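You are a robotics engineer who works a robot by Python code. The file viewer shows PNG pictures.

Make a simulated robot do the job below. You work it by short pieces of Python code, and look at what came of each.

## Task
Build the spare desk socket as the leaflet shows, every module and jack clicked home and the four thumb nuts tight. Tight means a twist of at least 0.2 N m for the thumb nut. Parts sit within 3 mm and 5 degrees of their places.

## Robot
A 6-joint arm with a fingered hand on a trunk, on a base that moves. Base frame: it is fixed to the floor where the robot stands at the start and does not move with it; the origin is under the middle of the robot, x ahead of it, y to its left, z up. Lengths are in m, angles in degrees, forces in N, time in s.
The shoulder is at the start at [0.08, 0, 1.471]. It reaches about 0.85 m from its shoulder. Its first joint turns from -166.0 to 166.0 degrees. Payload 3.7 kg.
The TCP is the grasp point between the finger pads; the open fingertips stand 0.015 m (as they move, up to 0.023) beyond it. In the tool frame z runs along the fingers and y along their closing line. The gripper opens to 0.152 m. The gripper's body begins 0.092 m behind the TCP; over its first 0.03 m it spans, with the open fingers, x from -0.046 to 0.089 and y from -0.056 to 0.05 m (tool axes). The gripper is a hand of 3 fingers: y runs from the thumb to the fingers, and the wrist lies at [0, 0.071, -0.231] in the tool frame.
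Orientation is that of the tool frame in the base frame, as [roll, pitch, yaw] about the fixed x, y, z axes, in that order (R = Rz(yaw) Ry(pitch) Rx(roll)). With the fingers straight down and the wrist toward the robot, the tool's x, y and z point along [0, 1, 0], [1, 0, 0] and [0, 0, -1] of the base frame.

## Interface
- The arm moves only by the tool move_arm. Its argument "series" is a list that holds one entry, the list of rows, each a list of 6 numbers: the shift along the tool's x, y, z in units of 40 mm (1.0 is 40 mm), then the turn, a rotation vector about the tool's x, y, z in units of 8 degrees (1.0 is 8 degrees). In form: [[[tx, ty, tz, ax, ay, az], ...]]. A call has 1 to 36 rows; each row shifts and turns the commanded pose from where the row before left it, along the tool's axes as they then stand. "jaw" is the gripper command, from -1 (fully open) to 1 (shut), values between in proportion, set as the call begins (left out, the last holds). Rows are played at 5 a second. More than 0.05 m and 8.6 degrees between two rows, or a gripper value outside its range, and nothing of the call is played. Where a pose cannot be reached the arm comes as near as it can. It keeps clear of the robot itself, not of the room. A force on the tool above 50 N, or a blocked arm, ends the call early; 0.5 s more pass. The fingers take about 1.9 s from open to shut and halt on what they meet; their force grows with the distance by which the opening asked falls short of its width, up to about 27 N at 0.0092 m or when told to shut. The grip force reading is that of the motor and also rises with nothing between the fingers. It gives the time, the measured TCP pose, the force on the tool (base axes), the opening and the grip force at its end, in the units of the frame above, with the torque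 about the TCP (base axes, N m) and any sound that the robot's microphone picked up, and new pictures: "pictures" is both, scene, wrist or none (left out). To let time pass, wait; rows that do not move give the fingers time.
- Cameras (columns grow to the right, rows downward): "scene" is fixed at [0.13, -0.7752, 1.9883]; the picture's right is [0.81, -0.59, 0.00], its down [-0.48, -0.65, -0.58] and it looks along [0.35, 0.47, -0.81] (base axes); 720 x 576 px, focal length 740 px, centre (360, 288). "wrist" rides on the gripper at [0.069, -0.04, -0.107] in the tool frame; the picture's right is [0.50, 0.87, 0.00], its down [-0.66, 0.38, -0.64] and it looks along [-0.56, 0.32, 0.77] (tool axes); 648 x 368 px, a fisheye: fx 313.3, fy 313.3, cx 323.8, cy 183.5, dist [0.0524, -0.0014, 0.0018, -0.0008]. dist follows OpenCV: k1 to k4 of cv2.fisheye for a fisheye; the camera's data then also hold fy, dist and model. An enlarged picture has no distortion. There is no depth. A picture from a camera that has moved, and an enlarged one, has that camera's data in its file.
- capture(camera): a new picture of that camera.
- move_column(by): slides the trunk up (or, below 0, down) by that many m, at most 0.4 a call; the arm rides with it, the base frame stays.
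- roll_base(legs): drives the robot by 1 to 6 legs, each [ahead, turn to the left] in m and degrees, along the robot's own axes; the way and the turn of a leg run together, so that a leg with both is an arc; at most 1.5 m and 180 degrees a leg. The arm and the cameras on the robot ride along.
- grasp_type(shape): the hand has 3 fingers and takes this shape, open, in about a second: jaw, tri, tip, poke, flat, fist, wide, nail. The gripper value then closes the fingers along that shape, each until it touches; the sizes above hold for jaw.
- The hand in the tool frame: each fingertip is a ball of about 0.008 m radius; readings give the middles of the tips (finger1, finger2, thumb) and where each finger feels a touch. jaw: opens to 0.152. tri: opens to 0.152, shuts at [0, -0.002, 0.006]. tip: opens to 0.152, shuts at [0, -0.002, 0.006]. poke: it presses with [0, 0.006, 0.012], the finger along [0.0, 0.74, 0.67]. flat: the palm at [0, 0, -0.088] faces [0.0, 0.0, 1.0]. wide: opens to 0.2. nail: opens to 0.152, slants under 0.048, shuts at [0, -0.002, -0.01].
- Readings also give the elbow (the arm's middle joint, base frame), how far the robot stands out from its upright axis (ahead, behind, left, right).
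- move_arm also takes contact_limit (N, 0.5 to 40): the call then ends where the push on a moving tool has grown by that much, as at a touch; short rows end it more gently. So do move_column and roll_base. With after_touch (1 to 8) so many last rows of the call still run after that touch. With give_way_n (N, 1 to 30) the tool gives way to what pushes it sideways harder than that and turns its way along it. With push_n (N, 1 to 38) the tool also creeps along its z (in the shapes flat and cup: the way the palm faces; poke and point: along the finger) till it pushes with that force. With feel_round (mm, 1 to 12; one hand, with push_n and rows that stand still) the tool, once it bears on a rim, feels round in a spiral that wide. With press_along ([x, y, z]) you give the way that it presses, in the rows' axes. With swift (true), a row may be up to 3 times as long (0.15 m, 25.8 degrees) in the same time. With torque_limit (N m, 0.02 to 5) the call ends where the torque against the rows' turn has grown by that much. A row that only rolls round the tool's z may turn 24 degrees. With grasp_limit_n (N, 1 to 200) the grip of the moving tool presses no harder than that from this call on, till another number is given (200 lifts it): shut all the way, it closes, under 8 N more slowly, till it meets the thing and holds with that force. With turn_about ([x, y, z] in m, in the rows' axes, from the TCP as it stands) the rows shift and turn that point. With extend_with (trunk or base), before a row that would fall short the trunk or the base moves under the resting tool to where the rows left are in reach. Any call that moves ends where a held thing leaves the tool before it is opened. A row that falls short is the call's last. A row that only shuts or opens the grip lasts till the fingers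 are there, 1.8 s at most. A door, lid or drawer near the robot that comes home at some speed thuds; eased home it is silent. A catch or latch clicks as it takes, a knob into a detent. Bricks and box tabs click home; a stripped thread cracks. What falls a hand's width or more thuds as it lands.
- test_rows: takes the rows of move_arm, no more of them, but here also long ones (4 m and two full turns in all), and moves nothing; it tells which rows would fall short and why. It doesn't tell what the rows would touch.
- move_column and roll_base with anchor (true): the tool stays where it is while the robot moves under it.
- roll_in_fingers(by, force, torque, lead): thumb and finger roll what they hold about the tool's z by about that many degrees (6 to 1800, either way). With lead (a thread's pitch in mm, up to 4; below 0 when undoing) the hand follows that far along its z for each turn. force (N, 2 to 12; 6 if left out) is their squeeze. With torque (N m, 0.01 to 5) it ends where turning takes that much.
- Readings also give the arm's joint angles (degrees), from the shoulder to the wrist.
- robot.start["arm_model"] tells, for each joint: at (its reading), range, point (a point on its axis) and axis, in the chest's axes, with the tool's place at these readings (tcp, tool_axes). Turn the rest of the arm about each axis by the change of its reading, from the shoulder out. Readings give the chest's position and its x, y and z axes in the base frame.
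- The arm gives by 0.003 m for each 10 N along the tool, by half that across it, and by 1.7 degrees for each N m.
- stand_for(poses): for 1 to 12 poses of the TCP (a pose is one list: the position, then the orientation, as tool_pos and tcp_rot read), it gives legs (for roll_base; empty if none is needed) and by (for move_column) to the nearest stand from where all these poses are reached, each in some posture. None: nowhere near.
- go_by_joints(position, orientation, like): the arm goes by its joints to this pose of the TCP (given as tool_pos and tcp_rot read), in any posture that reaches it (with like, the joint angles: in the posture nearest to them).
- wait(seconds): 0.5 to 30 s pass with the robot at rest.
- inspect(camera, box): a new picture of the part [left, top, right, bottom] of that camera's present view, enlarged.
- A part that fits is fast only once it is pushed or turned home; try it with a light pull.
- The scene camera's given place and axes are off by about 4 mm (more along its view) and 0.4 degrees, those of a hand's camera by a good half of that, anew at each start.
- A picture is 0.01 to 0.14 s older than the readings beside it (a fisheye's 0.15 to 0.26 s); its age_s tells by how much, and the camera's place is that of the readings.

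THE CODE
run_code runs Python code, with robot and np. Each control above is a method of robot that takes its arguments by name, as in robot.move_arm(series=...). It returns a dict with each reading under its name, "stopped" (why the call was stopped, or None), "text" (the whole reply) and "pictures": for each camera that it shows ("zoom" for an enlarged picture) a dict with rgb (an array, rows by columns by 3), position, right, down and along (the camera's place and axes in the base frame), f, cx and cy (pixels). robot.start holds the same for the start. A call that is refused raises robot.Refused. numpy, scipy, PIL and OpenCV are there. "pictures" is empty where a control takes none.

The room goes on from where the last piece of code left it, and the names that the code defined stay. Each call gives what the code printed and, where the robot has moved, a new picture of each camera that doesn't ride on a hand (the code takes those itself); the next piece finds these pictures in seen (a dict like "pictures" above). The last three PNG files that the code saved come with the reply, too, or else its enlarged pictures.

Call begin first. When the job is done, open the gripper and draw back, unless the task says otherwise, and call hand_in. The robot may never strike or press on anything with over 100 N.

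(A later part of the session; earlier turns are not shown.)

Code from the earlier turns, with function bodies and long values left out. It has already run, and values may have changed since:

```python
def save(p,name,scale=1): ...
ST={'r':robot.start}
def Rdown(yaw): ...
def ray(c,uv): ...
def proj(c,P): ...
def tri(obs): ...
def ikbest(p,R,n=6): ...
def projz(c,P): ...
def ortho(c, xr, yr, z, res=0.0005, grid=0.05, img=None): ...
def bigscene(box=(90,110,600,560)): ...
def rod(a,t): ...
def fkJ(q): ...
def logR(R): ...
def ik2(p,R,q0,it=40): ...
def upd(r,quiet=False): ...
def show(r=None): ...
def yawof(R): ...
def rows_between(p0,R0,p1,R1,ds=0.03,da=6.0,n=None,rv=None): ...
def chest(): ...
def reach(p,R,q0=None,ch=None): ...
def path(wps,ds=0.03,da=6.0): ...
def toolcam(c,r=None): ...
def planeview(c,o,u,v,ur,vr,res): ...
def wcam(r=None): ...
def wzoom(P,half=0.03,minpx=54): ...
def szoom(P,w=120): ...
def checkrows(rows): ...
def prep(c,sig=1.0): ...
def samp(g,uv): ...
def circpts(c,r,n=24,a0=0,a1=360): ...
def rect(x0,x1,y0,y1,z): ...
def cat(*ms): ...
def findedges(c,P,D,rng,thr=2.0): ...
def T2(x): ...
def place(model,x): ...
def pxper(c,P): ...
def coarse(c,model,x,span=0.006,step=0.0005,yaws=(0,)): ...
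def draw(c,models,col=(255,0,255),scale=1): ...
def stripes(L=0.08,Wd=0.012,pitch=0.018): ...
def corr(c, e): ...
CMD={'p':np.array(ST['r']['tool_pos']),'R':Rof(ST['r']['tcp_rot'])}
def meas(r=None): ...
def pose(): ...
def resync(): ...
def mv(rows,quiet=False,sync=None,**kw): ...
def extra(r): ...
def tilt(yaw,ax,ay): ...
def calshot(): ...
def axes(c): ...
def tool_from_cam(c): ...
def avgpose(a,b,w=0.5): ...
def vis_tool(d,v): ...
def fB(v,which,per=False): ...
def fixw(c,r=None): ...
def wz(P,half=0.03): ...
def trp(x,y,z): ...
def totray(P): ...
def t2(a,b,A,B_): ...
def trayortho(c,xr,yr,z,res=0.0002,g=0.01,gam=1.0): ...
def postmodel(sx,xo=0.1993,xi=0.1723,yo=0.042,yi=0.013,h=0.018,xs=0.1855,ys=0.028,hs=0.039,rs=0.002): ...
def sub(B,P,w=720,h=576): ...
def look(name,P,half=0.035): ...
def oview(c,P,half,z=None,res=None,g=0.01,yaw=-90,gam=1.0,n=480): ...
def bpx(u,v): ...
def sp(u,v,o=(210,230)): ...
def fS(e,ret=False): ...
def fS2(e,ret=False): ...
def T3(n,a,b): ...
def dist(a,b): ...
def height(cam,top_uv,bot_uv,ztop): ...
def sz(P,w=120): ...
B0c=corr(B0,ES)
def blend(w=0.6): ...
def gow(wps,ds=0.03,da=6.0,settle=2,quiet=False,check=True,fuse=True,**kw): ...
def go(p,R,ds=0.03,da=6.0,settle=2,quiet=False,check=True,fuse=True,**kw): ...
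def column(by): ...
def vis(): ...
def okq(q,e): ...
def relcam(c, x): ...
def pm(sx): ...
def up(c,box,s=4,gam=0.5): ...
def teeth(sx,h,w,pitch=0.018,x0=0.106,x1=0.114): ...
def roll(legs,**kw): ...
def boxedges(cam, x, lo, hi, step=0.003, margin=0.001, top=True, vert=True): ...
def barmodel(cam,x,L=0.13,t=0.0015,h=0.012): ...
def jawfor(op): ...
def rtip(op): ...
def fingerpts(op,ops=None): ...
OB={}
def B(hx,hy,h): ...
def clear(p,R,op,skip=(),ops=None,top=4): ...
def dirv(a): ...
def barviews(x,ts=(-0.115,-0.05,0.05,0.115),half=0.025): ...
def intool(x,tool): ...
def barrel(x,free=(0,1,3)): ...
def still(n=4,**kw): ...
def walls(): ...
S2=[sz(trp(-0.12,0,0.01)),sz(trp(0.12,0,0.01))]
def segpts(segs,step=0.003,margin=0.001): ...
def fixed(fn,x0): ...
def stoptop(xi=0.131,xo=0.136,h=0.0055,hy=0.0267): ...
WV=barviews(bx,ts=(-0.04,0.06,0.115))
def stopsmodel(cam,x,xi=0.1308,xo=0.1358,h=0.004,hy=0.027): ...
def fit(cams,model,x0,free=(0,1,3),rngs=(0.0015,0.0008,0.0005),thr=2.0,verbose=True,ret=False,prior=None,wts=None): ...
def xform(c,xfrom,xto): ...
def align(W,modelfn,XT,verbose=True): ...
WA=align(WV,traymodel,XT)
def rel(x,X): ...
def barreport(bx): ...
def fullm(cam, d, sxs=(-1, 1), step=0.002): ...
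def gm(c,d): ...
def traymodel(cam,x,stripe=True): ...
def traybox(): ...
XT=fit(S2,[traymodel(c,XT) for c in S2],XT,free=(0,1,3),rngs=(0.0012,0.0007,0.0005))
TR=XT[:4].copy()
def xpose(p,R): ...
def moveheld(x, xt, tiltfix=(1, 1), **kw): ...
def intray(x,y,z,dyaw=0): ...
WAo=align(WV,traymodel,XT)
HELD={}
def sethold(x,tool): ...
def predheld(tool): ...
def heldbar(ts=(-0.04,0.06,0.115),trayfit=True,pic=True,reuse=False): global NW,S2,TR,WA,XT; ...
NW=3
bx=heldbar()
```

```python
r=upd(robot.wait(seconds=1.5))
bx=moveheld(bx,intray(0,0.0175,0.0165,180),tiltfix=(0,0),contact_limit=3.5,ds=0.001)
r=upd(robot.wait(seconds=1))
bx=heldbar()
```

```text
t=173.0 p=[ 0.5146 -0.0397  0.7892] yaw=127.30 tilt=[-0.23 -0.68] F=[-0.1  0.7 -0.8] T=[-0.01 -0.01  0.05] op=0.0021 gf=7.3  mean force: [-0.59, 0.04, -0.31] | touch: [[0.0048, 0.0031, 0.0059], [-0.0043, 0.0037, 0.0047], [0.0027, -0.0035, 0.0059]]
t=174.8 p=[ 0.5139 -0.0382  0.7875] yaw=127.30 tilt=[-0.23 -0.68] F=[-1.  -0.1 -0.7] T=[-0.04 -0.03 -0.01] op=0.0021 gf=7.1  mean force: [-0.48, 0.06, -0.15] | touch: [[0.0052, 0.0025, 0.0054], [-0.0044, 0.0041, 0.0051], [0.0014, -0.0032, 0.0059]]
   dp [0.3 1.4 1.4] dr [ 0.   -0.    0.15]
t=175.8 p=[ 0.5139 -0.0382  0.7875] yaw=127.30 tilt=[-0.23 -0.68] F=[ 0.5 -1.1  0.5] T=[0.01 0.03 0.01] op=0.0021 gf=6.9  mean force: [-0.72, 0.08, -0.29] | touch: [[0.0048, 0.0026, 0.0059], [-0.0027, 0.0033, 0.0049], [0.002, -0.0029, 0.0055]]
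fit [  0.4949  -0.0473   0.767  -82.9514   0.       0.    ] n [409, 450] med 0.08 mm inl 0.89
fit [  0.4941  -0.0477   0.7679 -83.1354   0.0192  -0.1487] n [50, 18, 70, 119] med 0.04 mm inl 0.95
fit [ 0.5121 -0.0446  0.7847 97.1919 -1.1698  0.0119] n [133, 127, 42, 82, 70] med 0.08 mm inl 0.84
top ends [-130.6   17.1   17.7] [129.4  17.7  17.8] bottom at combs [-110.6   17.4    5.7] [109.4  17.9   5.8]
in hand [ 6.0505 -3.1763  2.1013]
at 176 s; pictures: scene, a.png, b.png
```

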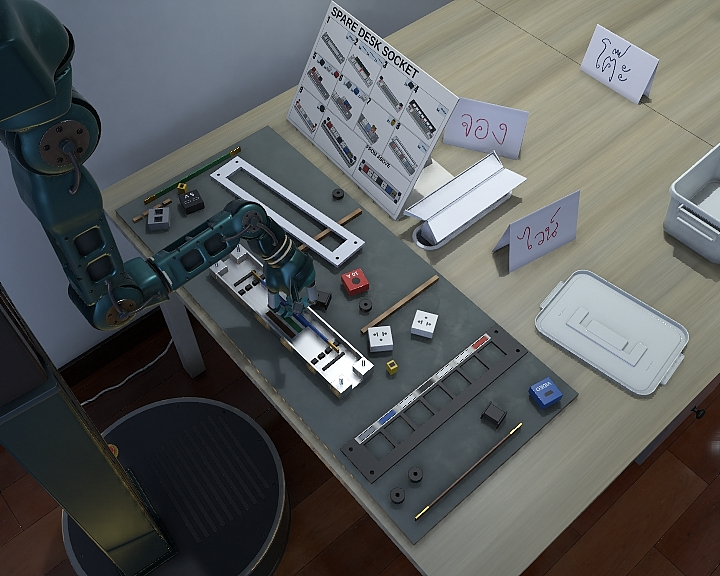

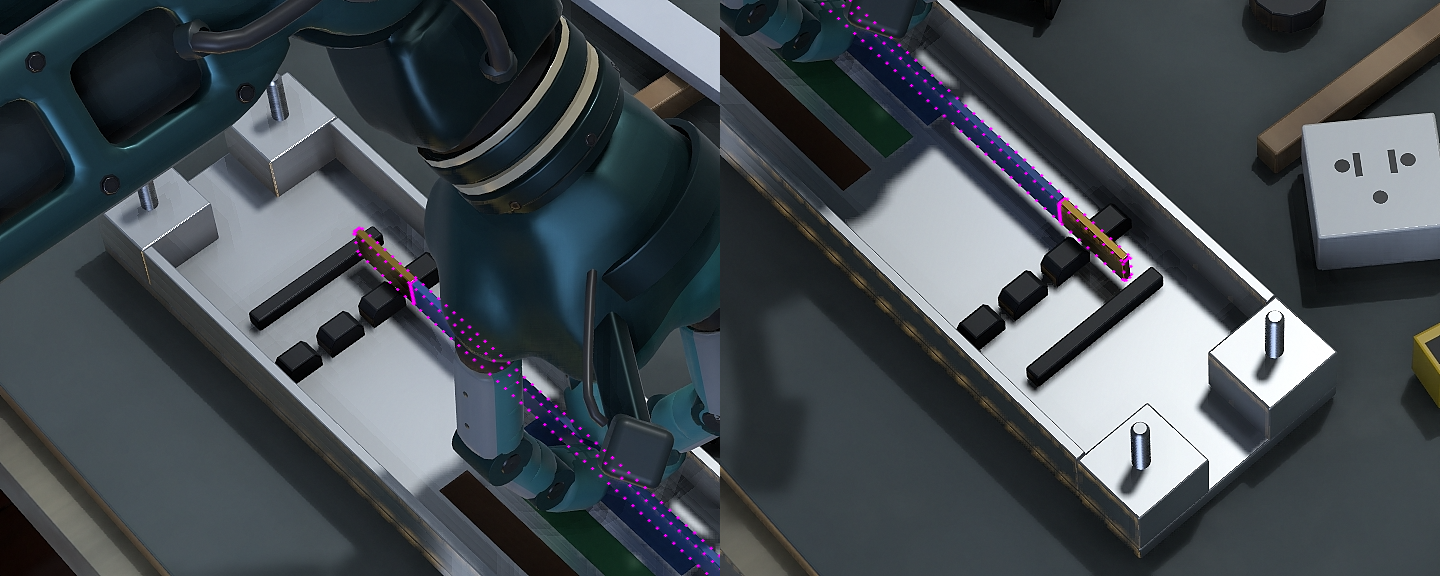

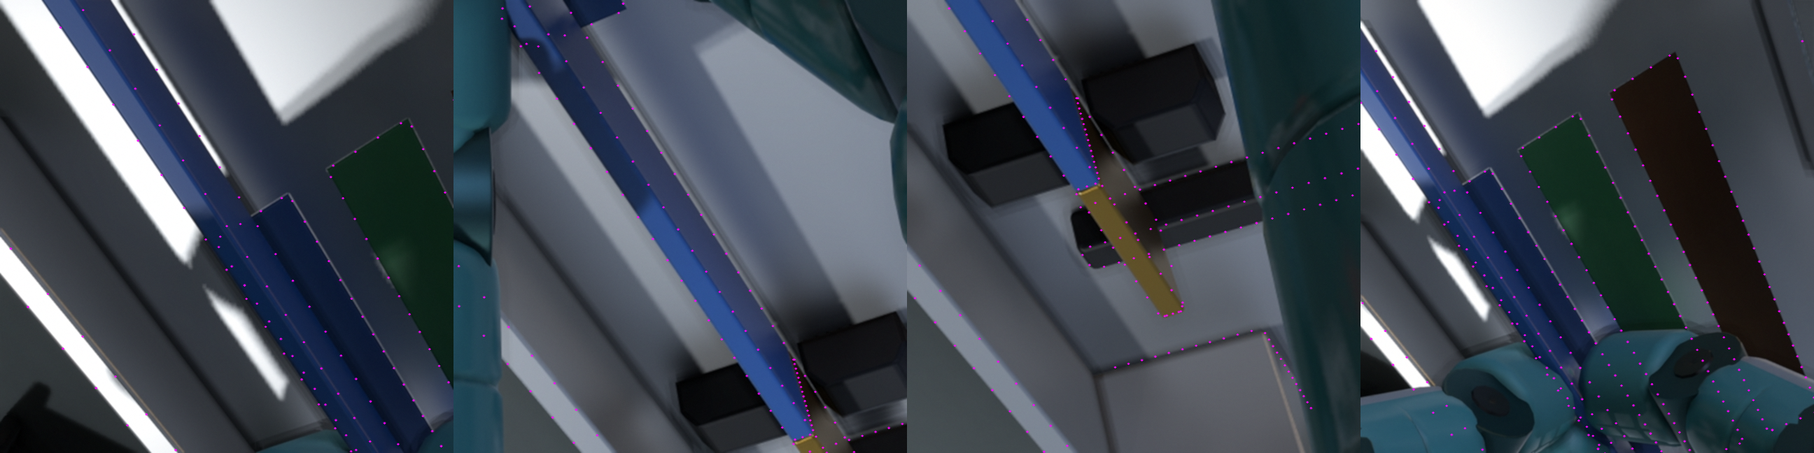

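```python
bx=moveheld(bx,intray(0.0002,0.0175,0.0172,180),tiltfix=(0,0),contact_limit=3.5,ds=0.001)
r=still(4,jaw=1,grasp_limit_n=2);print(r['fingertips'])
r=still(5,jaw=jawfor(0.009));print(r['fingertips'])
p,R=pose();go(p+[0,0,0.012]-dirv(7)*0.001,R,ds=0.003)
p,R=pose();go(p+[0,0,0.035],R,ds=0.012)
def seatedbar(y,pic=True):
    global XT,TR,S2,WA
    S2=[sz(trp(-0.12,0,0.01)),sz(trp(0.12,0,0.01))]
    XT=coarse(S2[1],traymodel(S2[1],XT),XT,0.003,0.0005)
    XT=fit(S2,[traymodel(c,XT) for c in S2],XT,free=(0,1,3),rngs=(0.002,0.0012,0.0007,0.0005));TR=XT[:4].copy();OB['tray']=(TR,traybox())
    bx=intray(0,y,0.012,180)
    bx=fit(S2,[barmodel(c,bx) for c in S2],bx,free=(0,1,3,4),rngs=(0.0012,0.001,0.0007,0.0005));barreport(bx)
    save(np.hstack([draw(c,[place(barmodel(c,bx),bx)]) for c in S2]),'a.png')
    W=[z for z in (wz(trp(-0.12,y,0.005),0.025),wz(trp(0.12,y,0.005),0.025)) if z is not None]
    save(np.hstack([z['rgb'] for z in W]),'b.png')
seatedbar(0.018)
```

```text
t=177.0 p=[ 0.5156 -0.0403  0.7868] yaw=127.30 tilt=[-0.23 -0.68] F=[-1.2  0.   1.1] T=[ 0.02 -0.02  0.03] op=0.0021 gf=6.9  mean force: [-1.53, 0.21, 0.17] | touch: [[0.005, 0.0035, 0.0049], [-0.0062, 0.0035, 0.0031], [0.0021, -0.0033, 0.0053]]
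   dp [1.8 0.1 1.2] dr [ 0.   -0.    0.29]
t=178.2 p=[ 0.5155 -0.0405  0.7869] yaw=127.30 tilt=[-0.23 -0.68] F=[-2.5 -0.3  0.6] T=[ 0.01 -0.02  0.  ] op=0.0029 gf=2.5  mean force: [-1.76, -0.14, 0.29] | touch: [[0.0044, 0.0029, 0.0071], [-0.0098, 0.0063, 0.0028], [0.0037, -0.004, 0.0059]]
   dp [ 1.7 -0.1  1.3] dr [ 0.   -0.    0.29]
[[0.0101, 0.0061, 0.0073], [-0.0067, 0.0044, 0.0057], [-0.0005, -0.0092, 0.0062]]
t=180.2 p=[ 0.5151 -0.0395  0.7878] yaw=127.30 tilt=[-0.23 -0.68] F=[-3.3 -2.6  1.9] T=[ 0.01 -0.03  0.05] op=0.0086 gf=0.0  mean force: [-2.46, -1.13, 0.95] | touch: [-, [-0.024, 0.0078, -0.0001], -]
   dp [1.3 0.9 2.2] dr [ 0.   -0.    0.29]
[[0.0129, 0.0065, 0.0066], [-0.0081, 0.0048, 0.0051], [0.0011, -0.0116, 0.0066]]
t=181.7 p=[ 0.5145 -0.0396  0.7995] yaw=127.30 tilt=[-0.23 -0.68] F=[0.  0.3 0.7] T=[-0.01  0.06  0.  ] op=0.0088 gf=0.2  mean force: [0.0, -0.5, 0.09]
   dp [1.7 0.9 1.9] dr [ 0.   -0.    0.29]
t=182.8 p=[ 0.5143 -0.0394  0.835 ] yaw=127.30 tilt=[-0.23 -0.68] F=[-0.4 -0.3  0.5] T=[-0.04  0.    0.02] op=0.0092 gf=0.1  mean force: [-0.12, -0.06, 0.25]
   dp [0.5 0.6 1.3] dr [ 0.   -0.    0.12]
fit [  0.4949  -0.0473   0.767  -82.9545   0.       0.    ] n [486, 480] med 0.06 mm inl 0.92
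fit [ 0.5124 -0.0446  0.779  97.0612 -4.4328  0.    ] n [83, 66] med 0.08 mm inl 0.72
top ends [-130.6   17.7   12. ] [129.4  17.7  12. ] bottom at combs [-110.6   18.6    0. ] [109.4  18.7   0. ]
at 183 s; pictures: scene, a.png, b.png
```

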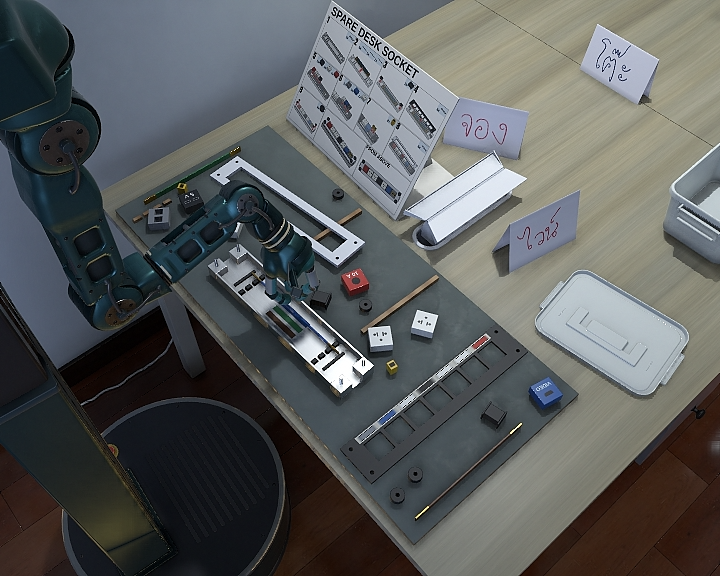

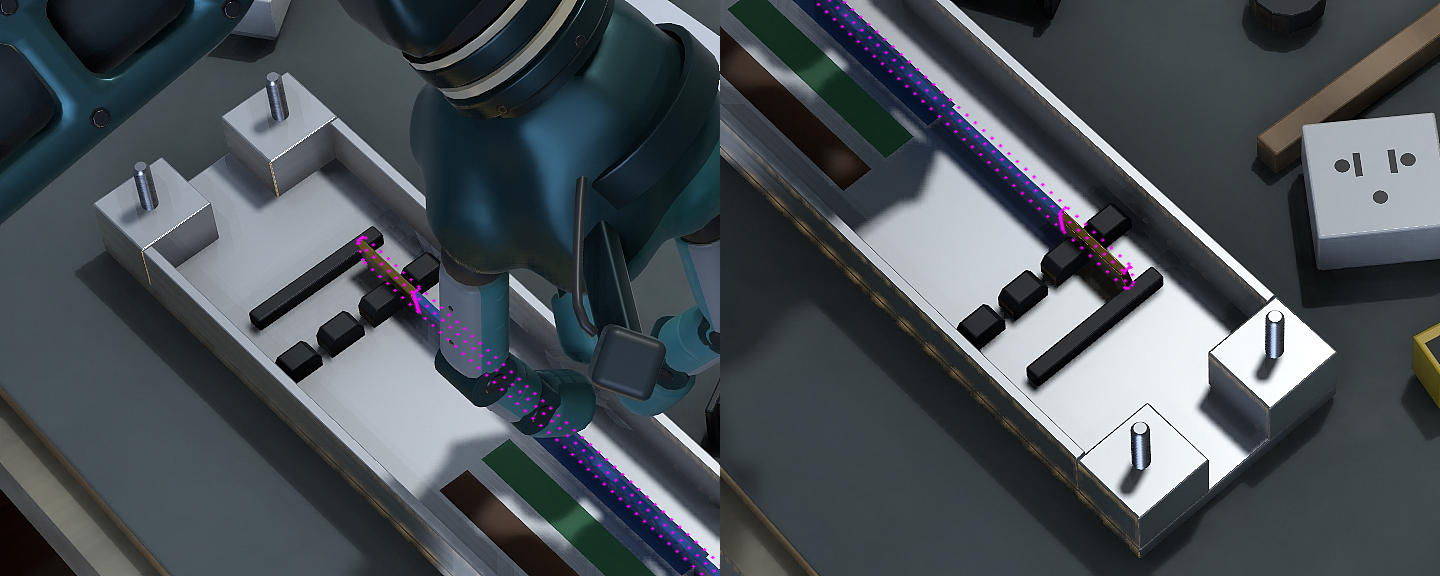

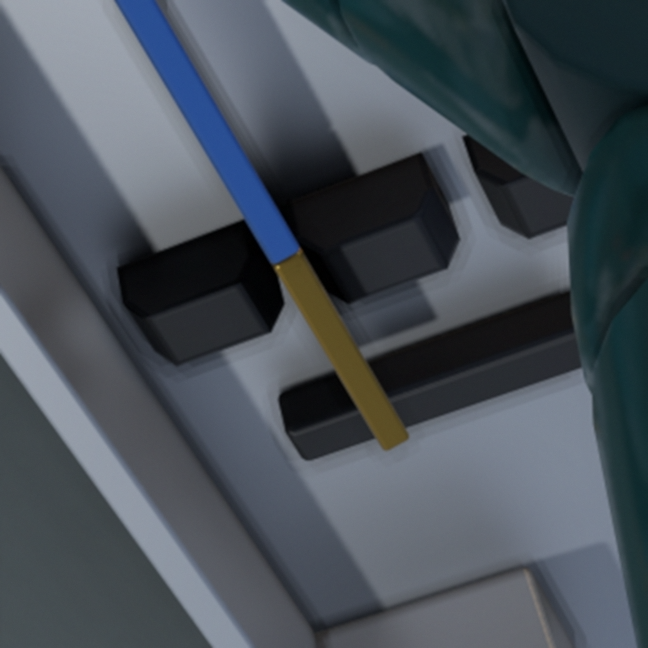

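```python
def barpose(y,lean,xx=0):
    # bar standing on the floor, top centre pose; lean>0: top toward near side
    a=np.radians(lean);x=intray(xx,y-0.012*np.sin(a),0.012*np.cos(a)+0.0015*abs(np.sin(a)),180);x[4]=-lean;return x
def barlean(y,S=None,W=None,pic=True):
    S=S or S2
    if W is None:
        W=[z for z in (wz(trp(t,y,0.005),0.025) for t in (-0.12,-0.05,0.05,0.12)) if z is not None]
        p,R=pose();W.append(wz(np.r_[(p+R@[0.03,-0.015,0])[:2],0.767],0.04));W=align(W,traymodel,XT,False)[:-1]
    cs=S+W;best=None
    for lean in (-15,-7,0,7,15):
        b=barpose(y+0.0007*lean/15,lean)
        b,obs=fit(cs,[barmodel(c,b) for c in cs],b,free=(0,1,3,4),rngs=(0.0008,0.0005,0.0004),verbose=False,ret=True,prior=(1,1,0.3,5))
        sc=0
        for c,(ok,e,n,k) in zip(cs,obs):
            P,_=place(barmodel(c,barpose(y+0.0007*lean/15,lean)),b);sc+=int((np.abs(((proj(c,P)-e)*n).sum(1)/k*1000)[ok]<0.2).sum())
        print(lean,sc,round(-b[4],1),np.round(totray(b[:3])*1000,1))
        if best is None or sc>best[0]: best=(sc,b)
    b=best[1];barreport(b)
    if pic:
        save(np.hstack([draw(c,[place(barmodel(c,b),b)])[100:476,150:570] for c in S]),'a.png',1.7)
        save(np.hstack([draw(c,[place(barmodel(c,b),b)]) for c in W]),'b.png',0.7)
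    return b
b=barlean(0.018)
```

```text
-15 98 -15.9 [-0.2 20.6 12. ]
-7 184 -3.1 [ 0.1 19.1 12.1]
0 138 4.5 [-0.8 17.7 12. ]
7 262 11.6 [ 0.2 16.1 12.1]
15 269 12.0 [ 0.1 16.1 12. ]
top ends [-129.9   16.    12. ] [130.1  16.2  12. ] bottom at combs [-109.9   18.5    0.2] [110.1  18.7   0.2]
at 183 s; pictures: a.png, b.png
```

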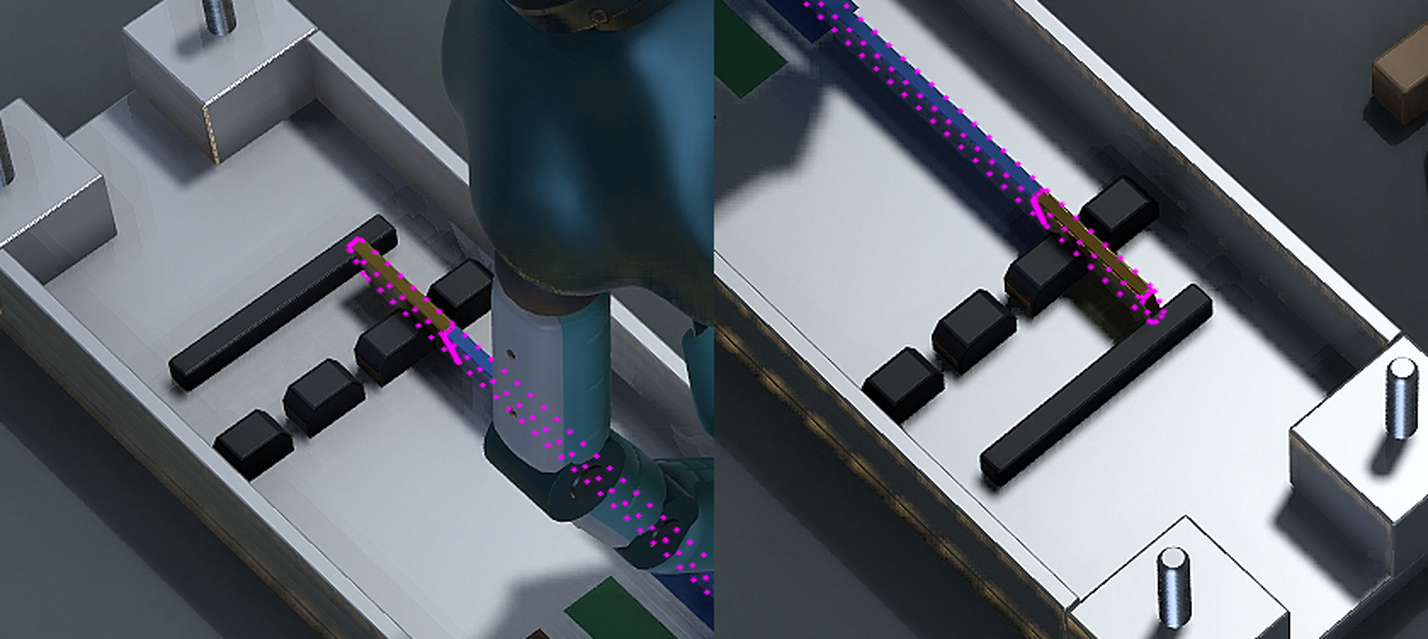

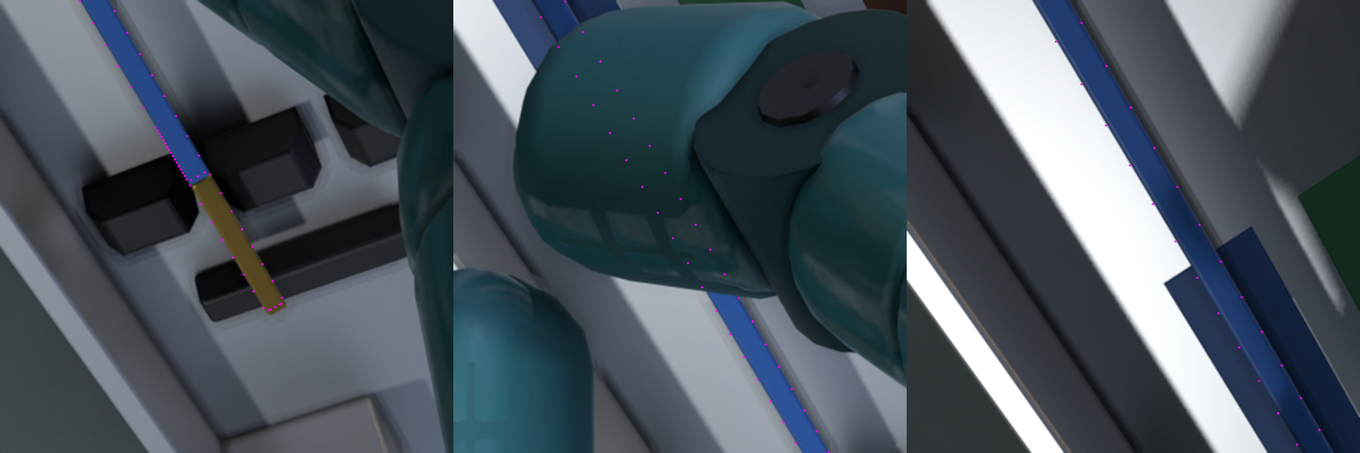

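```python
def bartop(y,sx=1):
    # measure Y of the bar's top at the gold end from the scene camera
    c=sz(trp(sx*0.115,y,0.01));best=None
    for lean in np.arange(-15,15.1,1.5):
        for y0 in (-0.0006,0,0.0006):
            b=barpose(y+y0,lean);m=barmodel(c,b);k=(m[0][:,0]*-sx>0.04);m=(m[0][k],m[1][k])
            P,D=place(m,b);uv=proj(c,P);t=proj(c,P+D*1e-4)-uv;t/=np.linalg.norm(t,axis=1)[:,None];n=np.stack([-t[:,1],t[:,0]],1)
            g_=prep(c);sc=np.sqrt(np.linalg.norm(samp(g_,uv+n*0.7)-samp(g_,uv-n*0.7),axis=1)).mean()
            if best is None or sc>best[0]: best=(sc,lean,y0)
    return c,best
def traycrop(c,sx,y,n=300): return oview(relcam(c,XT),(sx*0.115,y,0.012),0.02,yaw=0,g=0.006,n=n,gam=0.7)
resync()
p0=trp(0,-0.0055,0.0215)
go(p0+[0,0,0.02],127,jaw=jawfor(0.004),quiet=True)
go(p0,127,ds=0.004,contact_limit=3,settle=3)
ims=[]
c,best=bartop(0.018);print(best);ims.append(traycrop(c,1,0.018))
for i in range(9):
    p,R=pose();r=go(p+dirv(7.05)*0.001,R,quiet=True,fuse=False,settle=3)
    c,best=bartop(0.018);print(i,np.round(totray(r['tool_pos'])*1000,1),best,extra(r));ims.append(traycrop(c,1,0.018))
    if best[1]<5: break
save(np.hstack(ims[-5:]),'a.png')
```

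```text
t=185.8 p=[ 0.4883 -0.0481  0.7878] yaw=126.90 tilt=[0.32 0.24] F=[ 0.2  0.5 -0.9] T=[0.01 0.   0.  ] op=0.0081 gf=1.7  mean force: [0.18, -0.04, -0.37]
   dp [-1.2 -0.1 -0.7] dr [ 0.24 -0.32 -0.1 ]
(np.float32(5.0673814), np.float64(6.0), -0.0006)
0 [-0.2 -5.7 20.3] (np.float32(5.0775614), np.float64(6.0), -0.0006) mean force: [0.16, 0.11, 0.03]
1 [-0.6 -4.  19.7] (np.float32(5.0722785), np.float64(6.0), -0.0006) mean force: [-0.15, 0.1, -0.34]
2 [ 0.4 -3.2 19.5] (np.float32(5.07926), np.float64(6.0), -0.0006) mean force: [-0.17, 0.1, 0.12]
3 [ 0.4 -2.1 20.4] (np.float32(5.0580544), np.float64(6.0), -0.0006) mean force: [-0.06, -0.34, 0.08]
4 [ 0.2 -0.5 20.2] (np.float32(5.0608134), np.float64(6.0), -0.0006) mean force: [0.1, -0.32, 0.14]
5 [ 0.  -0.7 21.1] (np.float32(5.5568333), np.float64(-3.0), 0.0006) mean force: [0.1, -0.24, -0.07]
at 191 s; pictures: scene, a.png
```

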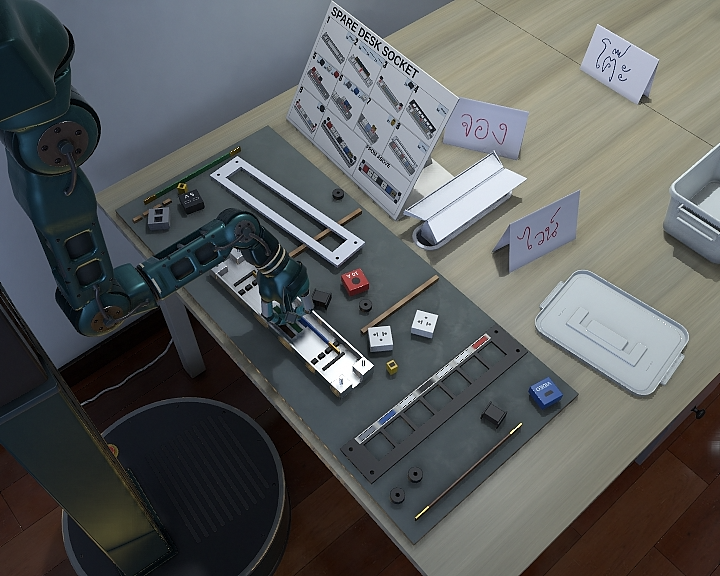

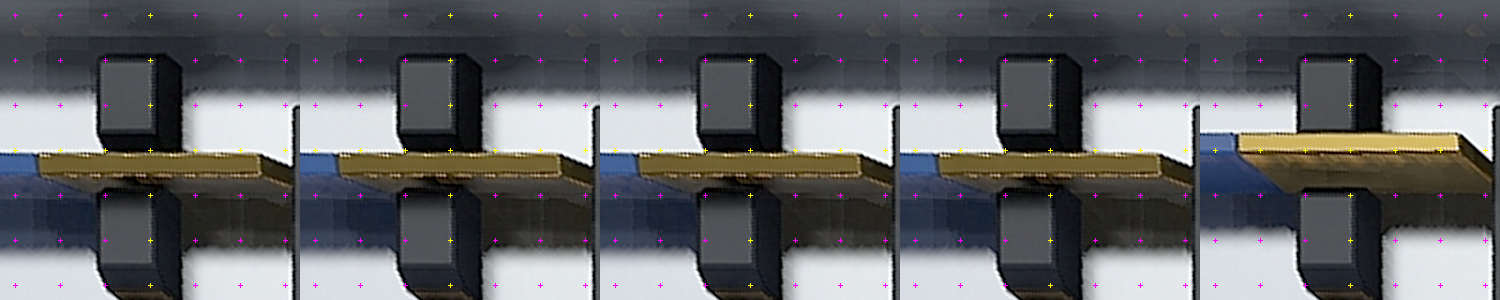

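```python
p,R=pose();go(p-dirv(7.05)*0.003+[0,0,0.002],R,ds=0.002,quiet=True)
p,R=pose();go(p+[0,0,0.045],R,ds=0.01,quiet=True,jaw=0.3)
S2=[sz(trp(-0.12,0,0.01)),sz(trp(0.12,0,0.01))]
b=barlean(0.018)
```

```text
-15 96 -11.7 [ 0.1 20.4 12. ]
-7 281 -2.4 [ 0.3 19.  12.1]
0 211 3.5 [ 1.1 17.8 12. ]
7 258 10.7 [ 0.4 16.3 12.1]
15 253 10.7 [-0.1 16.3 12. ]
top ends [-129.7   19.    12.1] [130.3  19.   12.1] bottom at combs [-109.7   18.5    0.1] [110.3  18.5   0.1]
at 194 s; pictures: scene, a.png, b.png
```

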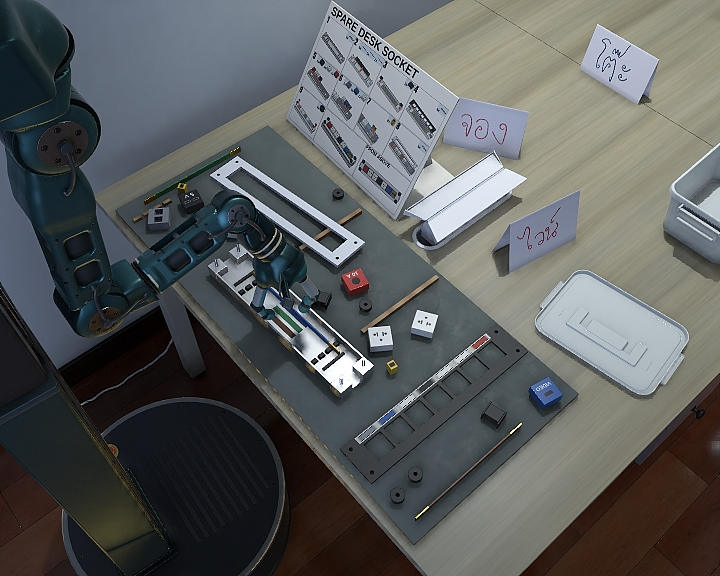

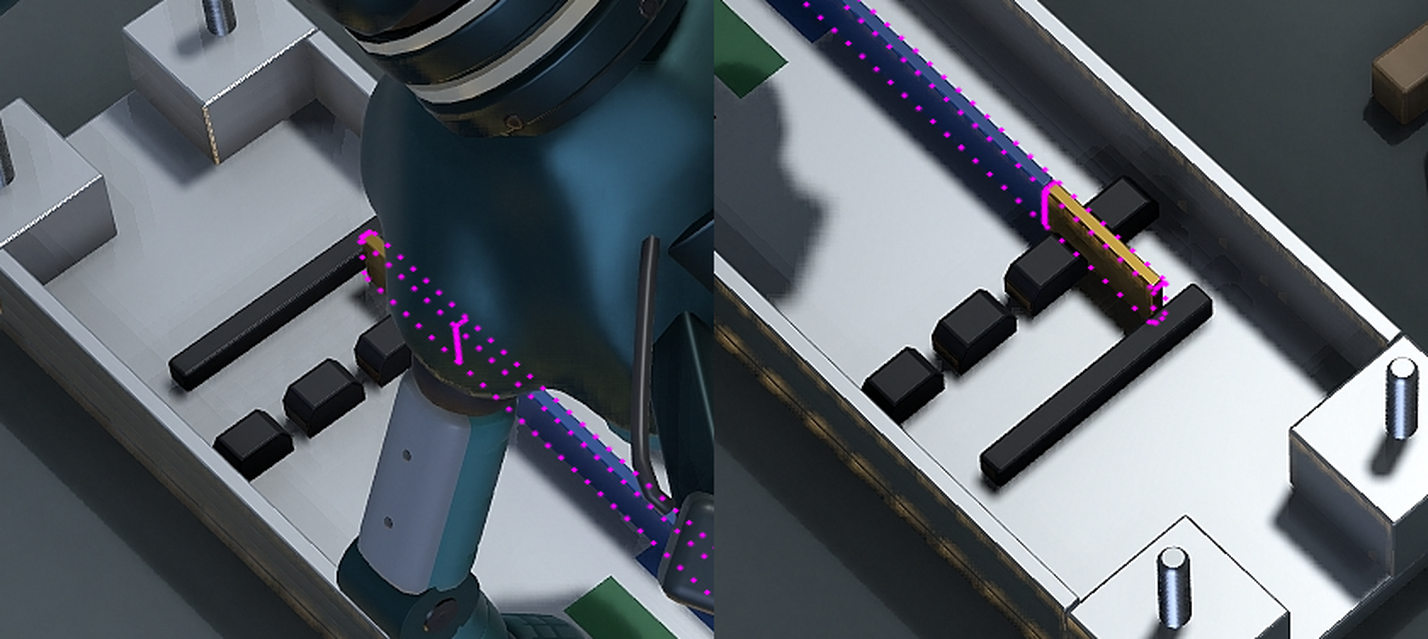

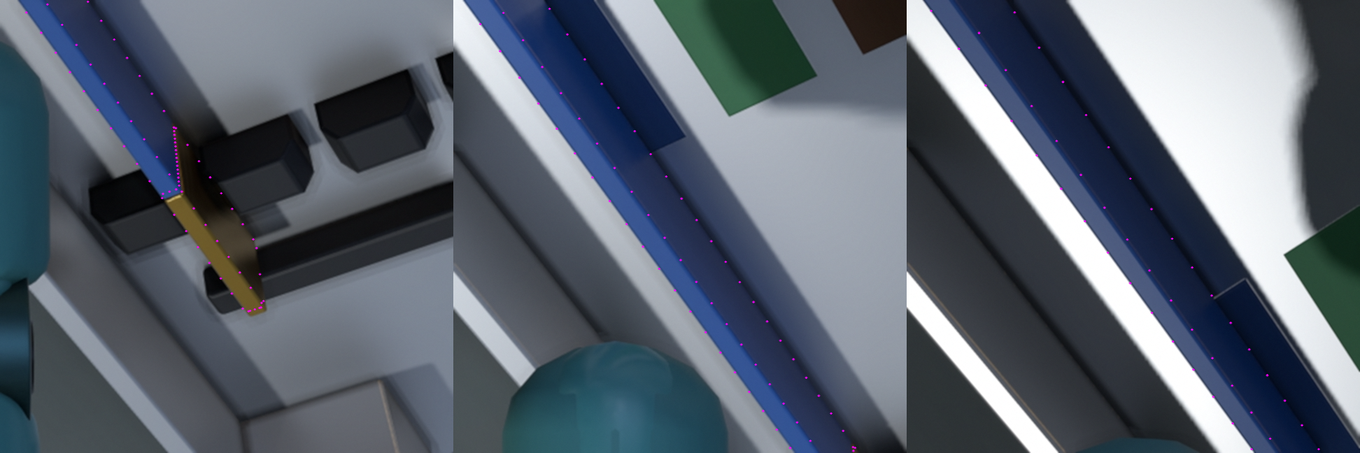

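```python
gow([((0.52,-0.03,0.89),135),((0.55,0.2,0.925),175),((0.53,0.385,0.925),208)],jaw=-0.3)
column(-0.07)
a=look('green',(0.53,0.405,0.77),0.07)
b=look('left',(0.47,0.35,0.77),0.07)
save(np.hstack([a['rgb'],b['rgb']]),'a.png')
save(robot.capture(camera='wrist')['pictures']['wrist'],'b.png',2)
save(ortho(B0c,(0.36,0.70),(0.15,0.47),0.7725,res=0.0004,grid=0.02),'c.png')
```

```text
t=197.9 p=[0.5303 0.3853 0.9261] yaw=-152.00 tilt=[-0.22 -0.01] F=[ 0.2 -0.1 -0.7] T=[ 0.    0.   -0.01] op=0.0982 gf=0.0  mean force: [-0.29, 0.55, 0.3]
   dp [0.3 0.3 1.1] dr [-0.01  0.22  0.  ]
t=199.2 p=[0.5311 0.3884 0.8548] yaw=-152.10 tilt=[-0.18  0.13] F=[0.1 0.2 0.4] T=[-0.04  0.    0.03] op=0.0982 gf=0.0
at 199 s; pictures: scene, a.png, b.png, c.png
```

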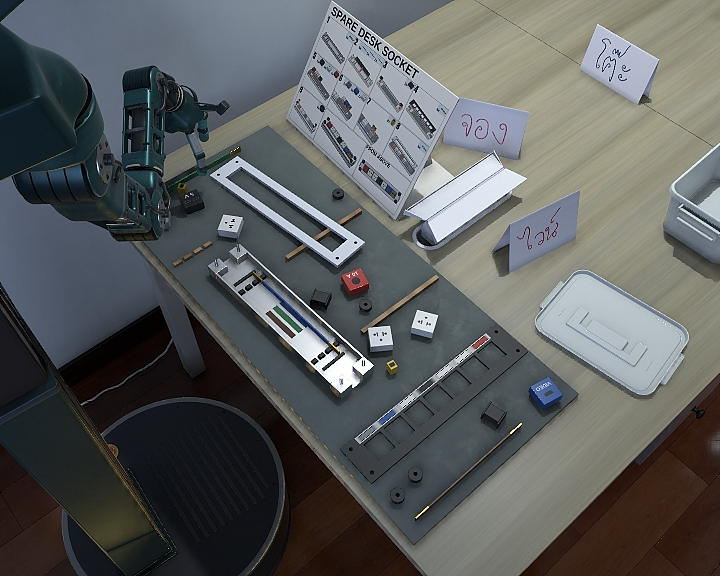

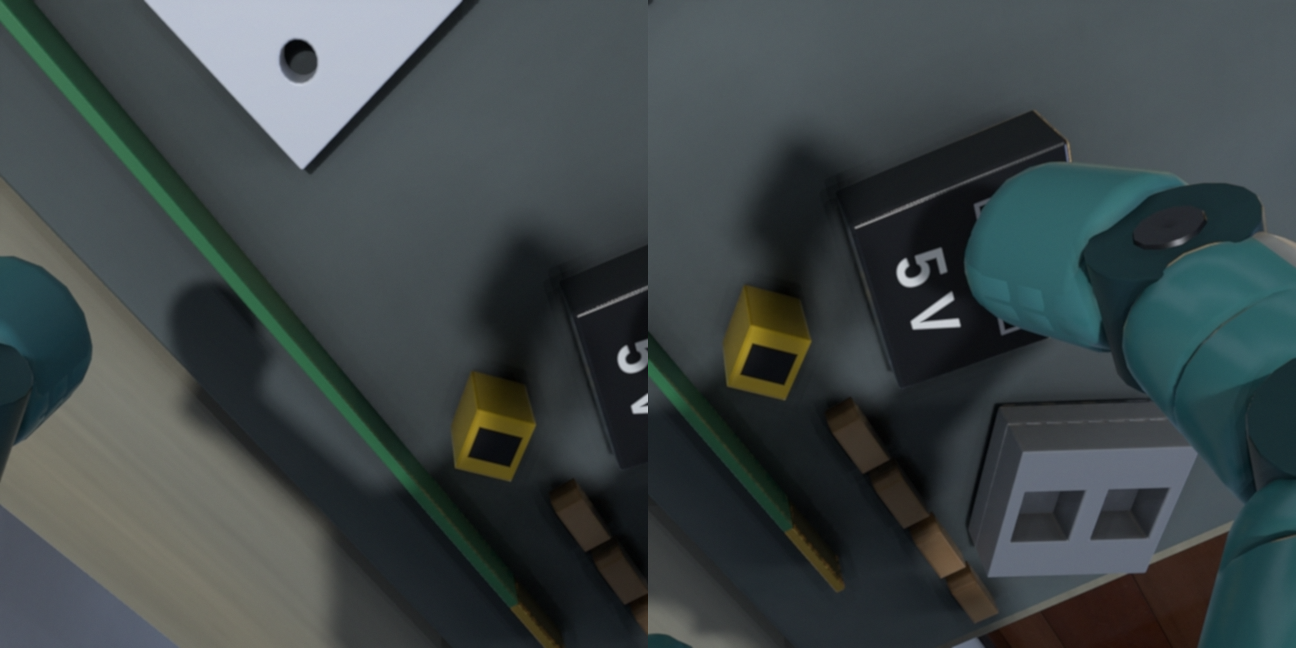

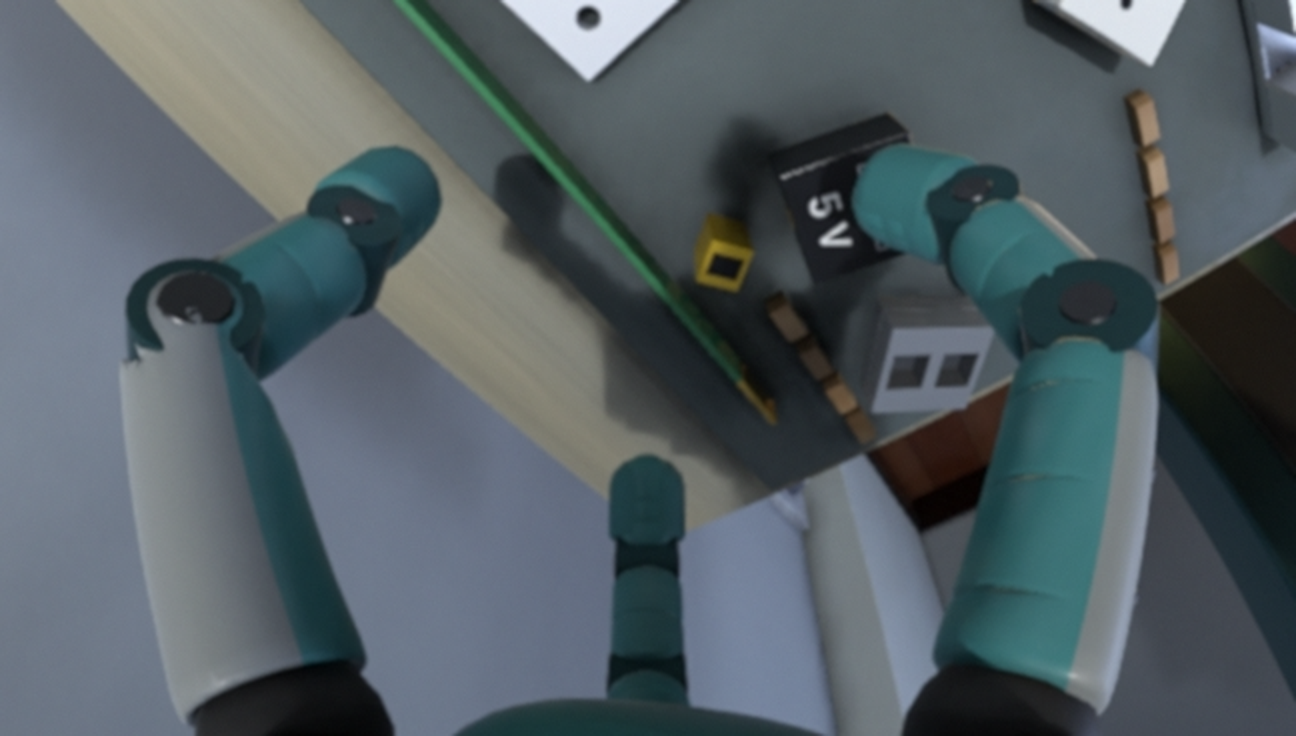

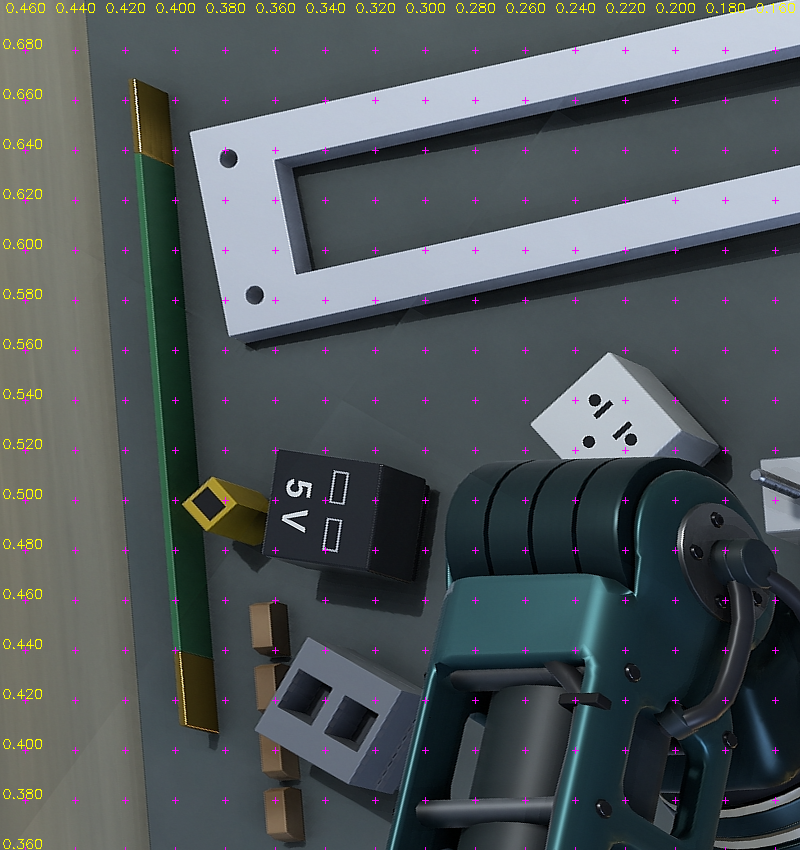

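```python
def findbar(x,S=None):
    x=np.r_[x,0,0][:6]
    zb=barviews(x,ts=(-0.115,-0.04,0.03,0.115))
    x=coarse(zb[0],barmodel(zb[0],x),x,0.003,0.00025,yaws=(-0.3,0,0.3))
    x=fit(zb,[barmodel(c,x) for c in zb],x,free=(0,1,3),rngs=(0.0015,0.001,0.0007,0.0005))
    save(np.hstack([draw(c,place(barmodel(c,x),x)) for c in zb]),'a.png',0.7)
    p,R=T2(x);t=zb[0]['tool'];print('TCP in bar frame',np.round(R.T@(t[0]-p)*1000,2),'yaw diff',yawof(t[1])-x[3])
    return x,t
x=np.array([0.539,0.4065,0.7725,4.5,0,0])
sg=[sub(B0c,np.array((0.46,0.40,0.77))),sub(B0c,np.array((0.62,0.41,0.77)))]
x=coarse(sg[0],barmodel(sg[0],x),x,0.002,0.00025);xs=fit(sg,[barmodel(c,x) for c in sg],x,free=(0,1,3),rngs=(0.001,0.0007,0.0005))
xw,t=findbar(xs)
OB['jack2']=([0.495,0.378,0.7825,45],B(.0072,.0083,.022))
OB['black']=([0.489,0.329,0.7855,-7],B(.0215,.0215,.025))
OB['plate']=([0.645,0.195,0.775,-77.5],B(.2,.042,.014))
g=xw[:3]+dirv(xw[3]+90)*0.0028+[0,0,0.004]
print(clear(g,xw[3]+210,0.018),reach(g,Rdown(xw[3]+210)))
go(g+[0,0,0.04],xw[3]+210,jaw=jawfor(0.018),grasp_limit_n=7)
go(g+[0,0,0.016],xw[3]+210,ds=0.008,settle=4)
xw,t=findbar(xw)
```

```text
fit [0.5391 0.4071 0.7725 4.5516 0.     0.    ] n [139, 132] med 0.05 mm inl 0.92
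fit [0.5454 0.409  0.7725 4.5906 0.     0.    ] n [32, 20, 15] med 0.07 mm inl 0.97
TCP in bar frame [-16.57 -19.49  82.35] yaw diff -156.67254229625965
[(7.0, 'plate', 'f1'), (32.3, 'jack2', 'f1'), (35.6, 'black', 'f1'), (199.3, 'tray', 'f1')] (array([ -55.5846,   27.3448,    0.    ,   65.6333,  -16.1237,  -55.9619, -154.4165]), np.float64(0.006661679699048628))
t=200.5 p=[0.5447 0.4104 0.818 ] yaw=-145.60 tilt=[-0.14  0.03] F=[ 0.2  1.  -0.5] T=[-0.01 -0.01  0.03] op=0.0252 gf=0.0  mean force: [0.51, -0.02, -0.01]
   dp [-0.5 -1.4  1.5] dr [ 0.03  0.14 -0.19]
t=202.2 p=[0.5447 0.4115 0.7916] yaw=-145.40 tilt=[ 0.25 -0.19] F=[ 0.  -0.2  0.2] T=[-0.02 -0.03  0.  ] op=0.0171 gf=0.1  mean force: [0.16, 0.1, -0.15]
   dp [-0.5 -0.3 -0.9] dr [-0.19 -0.25  0.01]
fit [0.5382 0.4093 0.7725 4.329  0.     0.    ] n [78, 56, 46] med 0.12 mm inl 0.79
TCP in bar frame [ 6.23  1.81 19.2 ] yaw diff -149.74994738292398
at 202 s; pictures: scene, a.png
```

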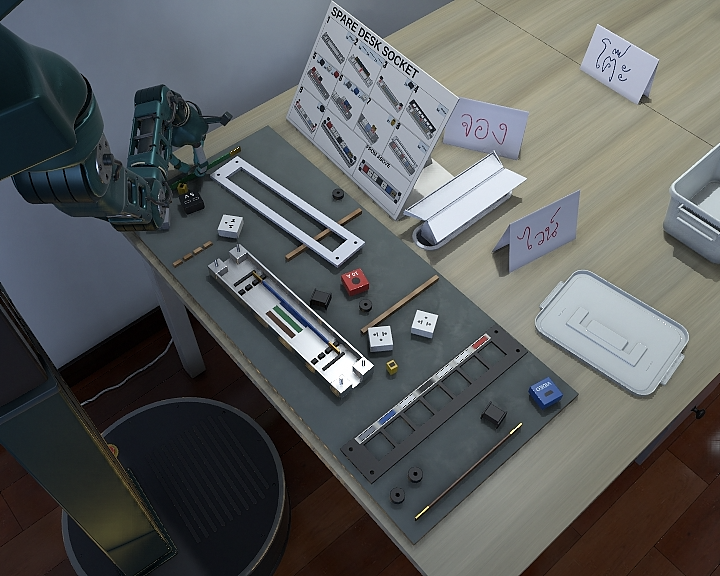

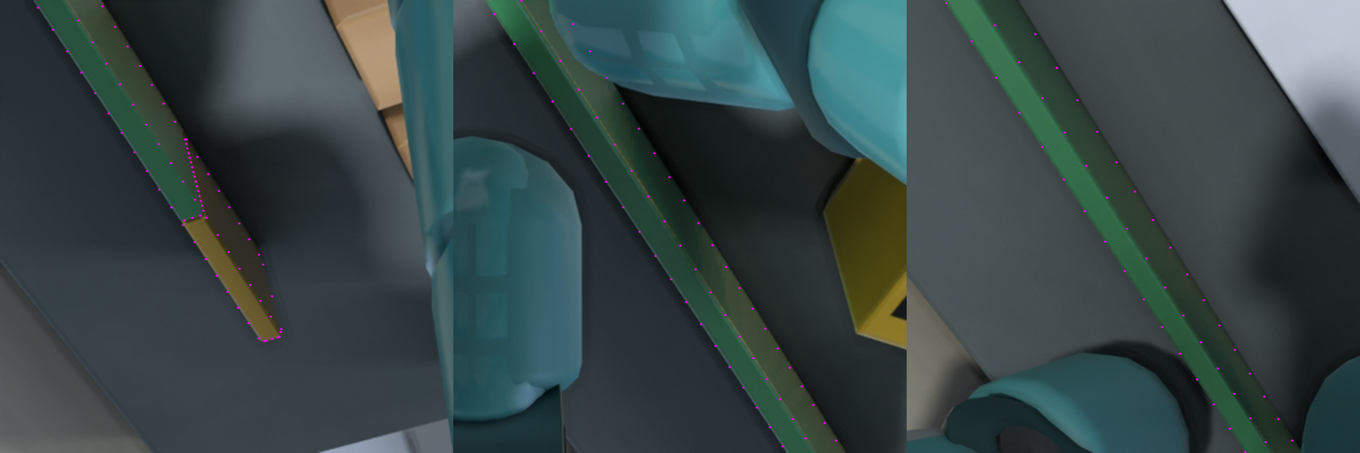

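```python
def gripbar(xw,t,side,dyaw):
    CMD['p'],CMD['R']=avgpose(pose(),t,0.7)
    g=xw[:3]+dirv(xw[3]+side)*0.0028+[0,0,0.005]
    go(g+[0,0,0.008],xw[3]+dyaw,ds=0.004,settle=2,contact_limit=3.5,quiet=True)
    r=go(g,xw[3]+dyaw,ds=0.003,settle=3,contact_limit=3.5)
    return findbar(xw)
xw,t=gripbar(xw,t,90,210)
```

```text
t=204.8 p=[0.5372 0.4123 0.7764] yaw=-145.40 tilt=[-0.11  0.16] F=[0.2 0.  0.7] T=[-0.01  0.   -0.05] op=0.0171 gf=0.1  mean force: [0.11, 0.18, 0.02]
   dp [-0.7  0.2 -1.1] dr [0.16 0.11 0.27]
fit [0.5352 0.4099 0.7725 4.3198 0.     0.    ] n [74, 62, 46] med 0.13 mm inl 0.69
TCP in bar frame [1.41 1.77 4.38] yaw diff -149.74098322319392
at 205 s; pictures: scene, a.png
```

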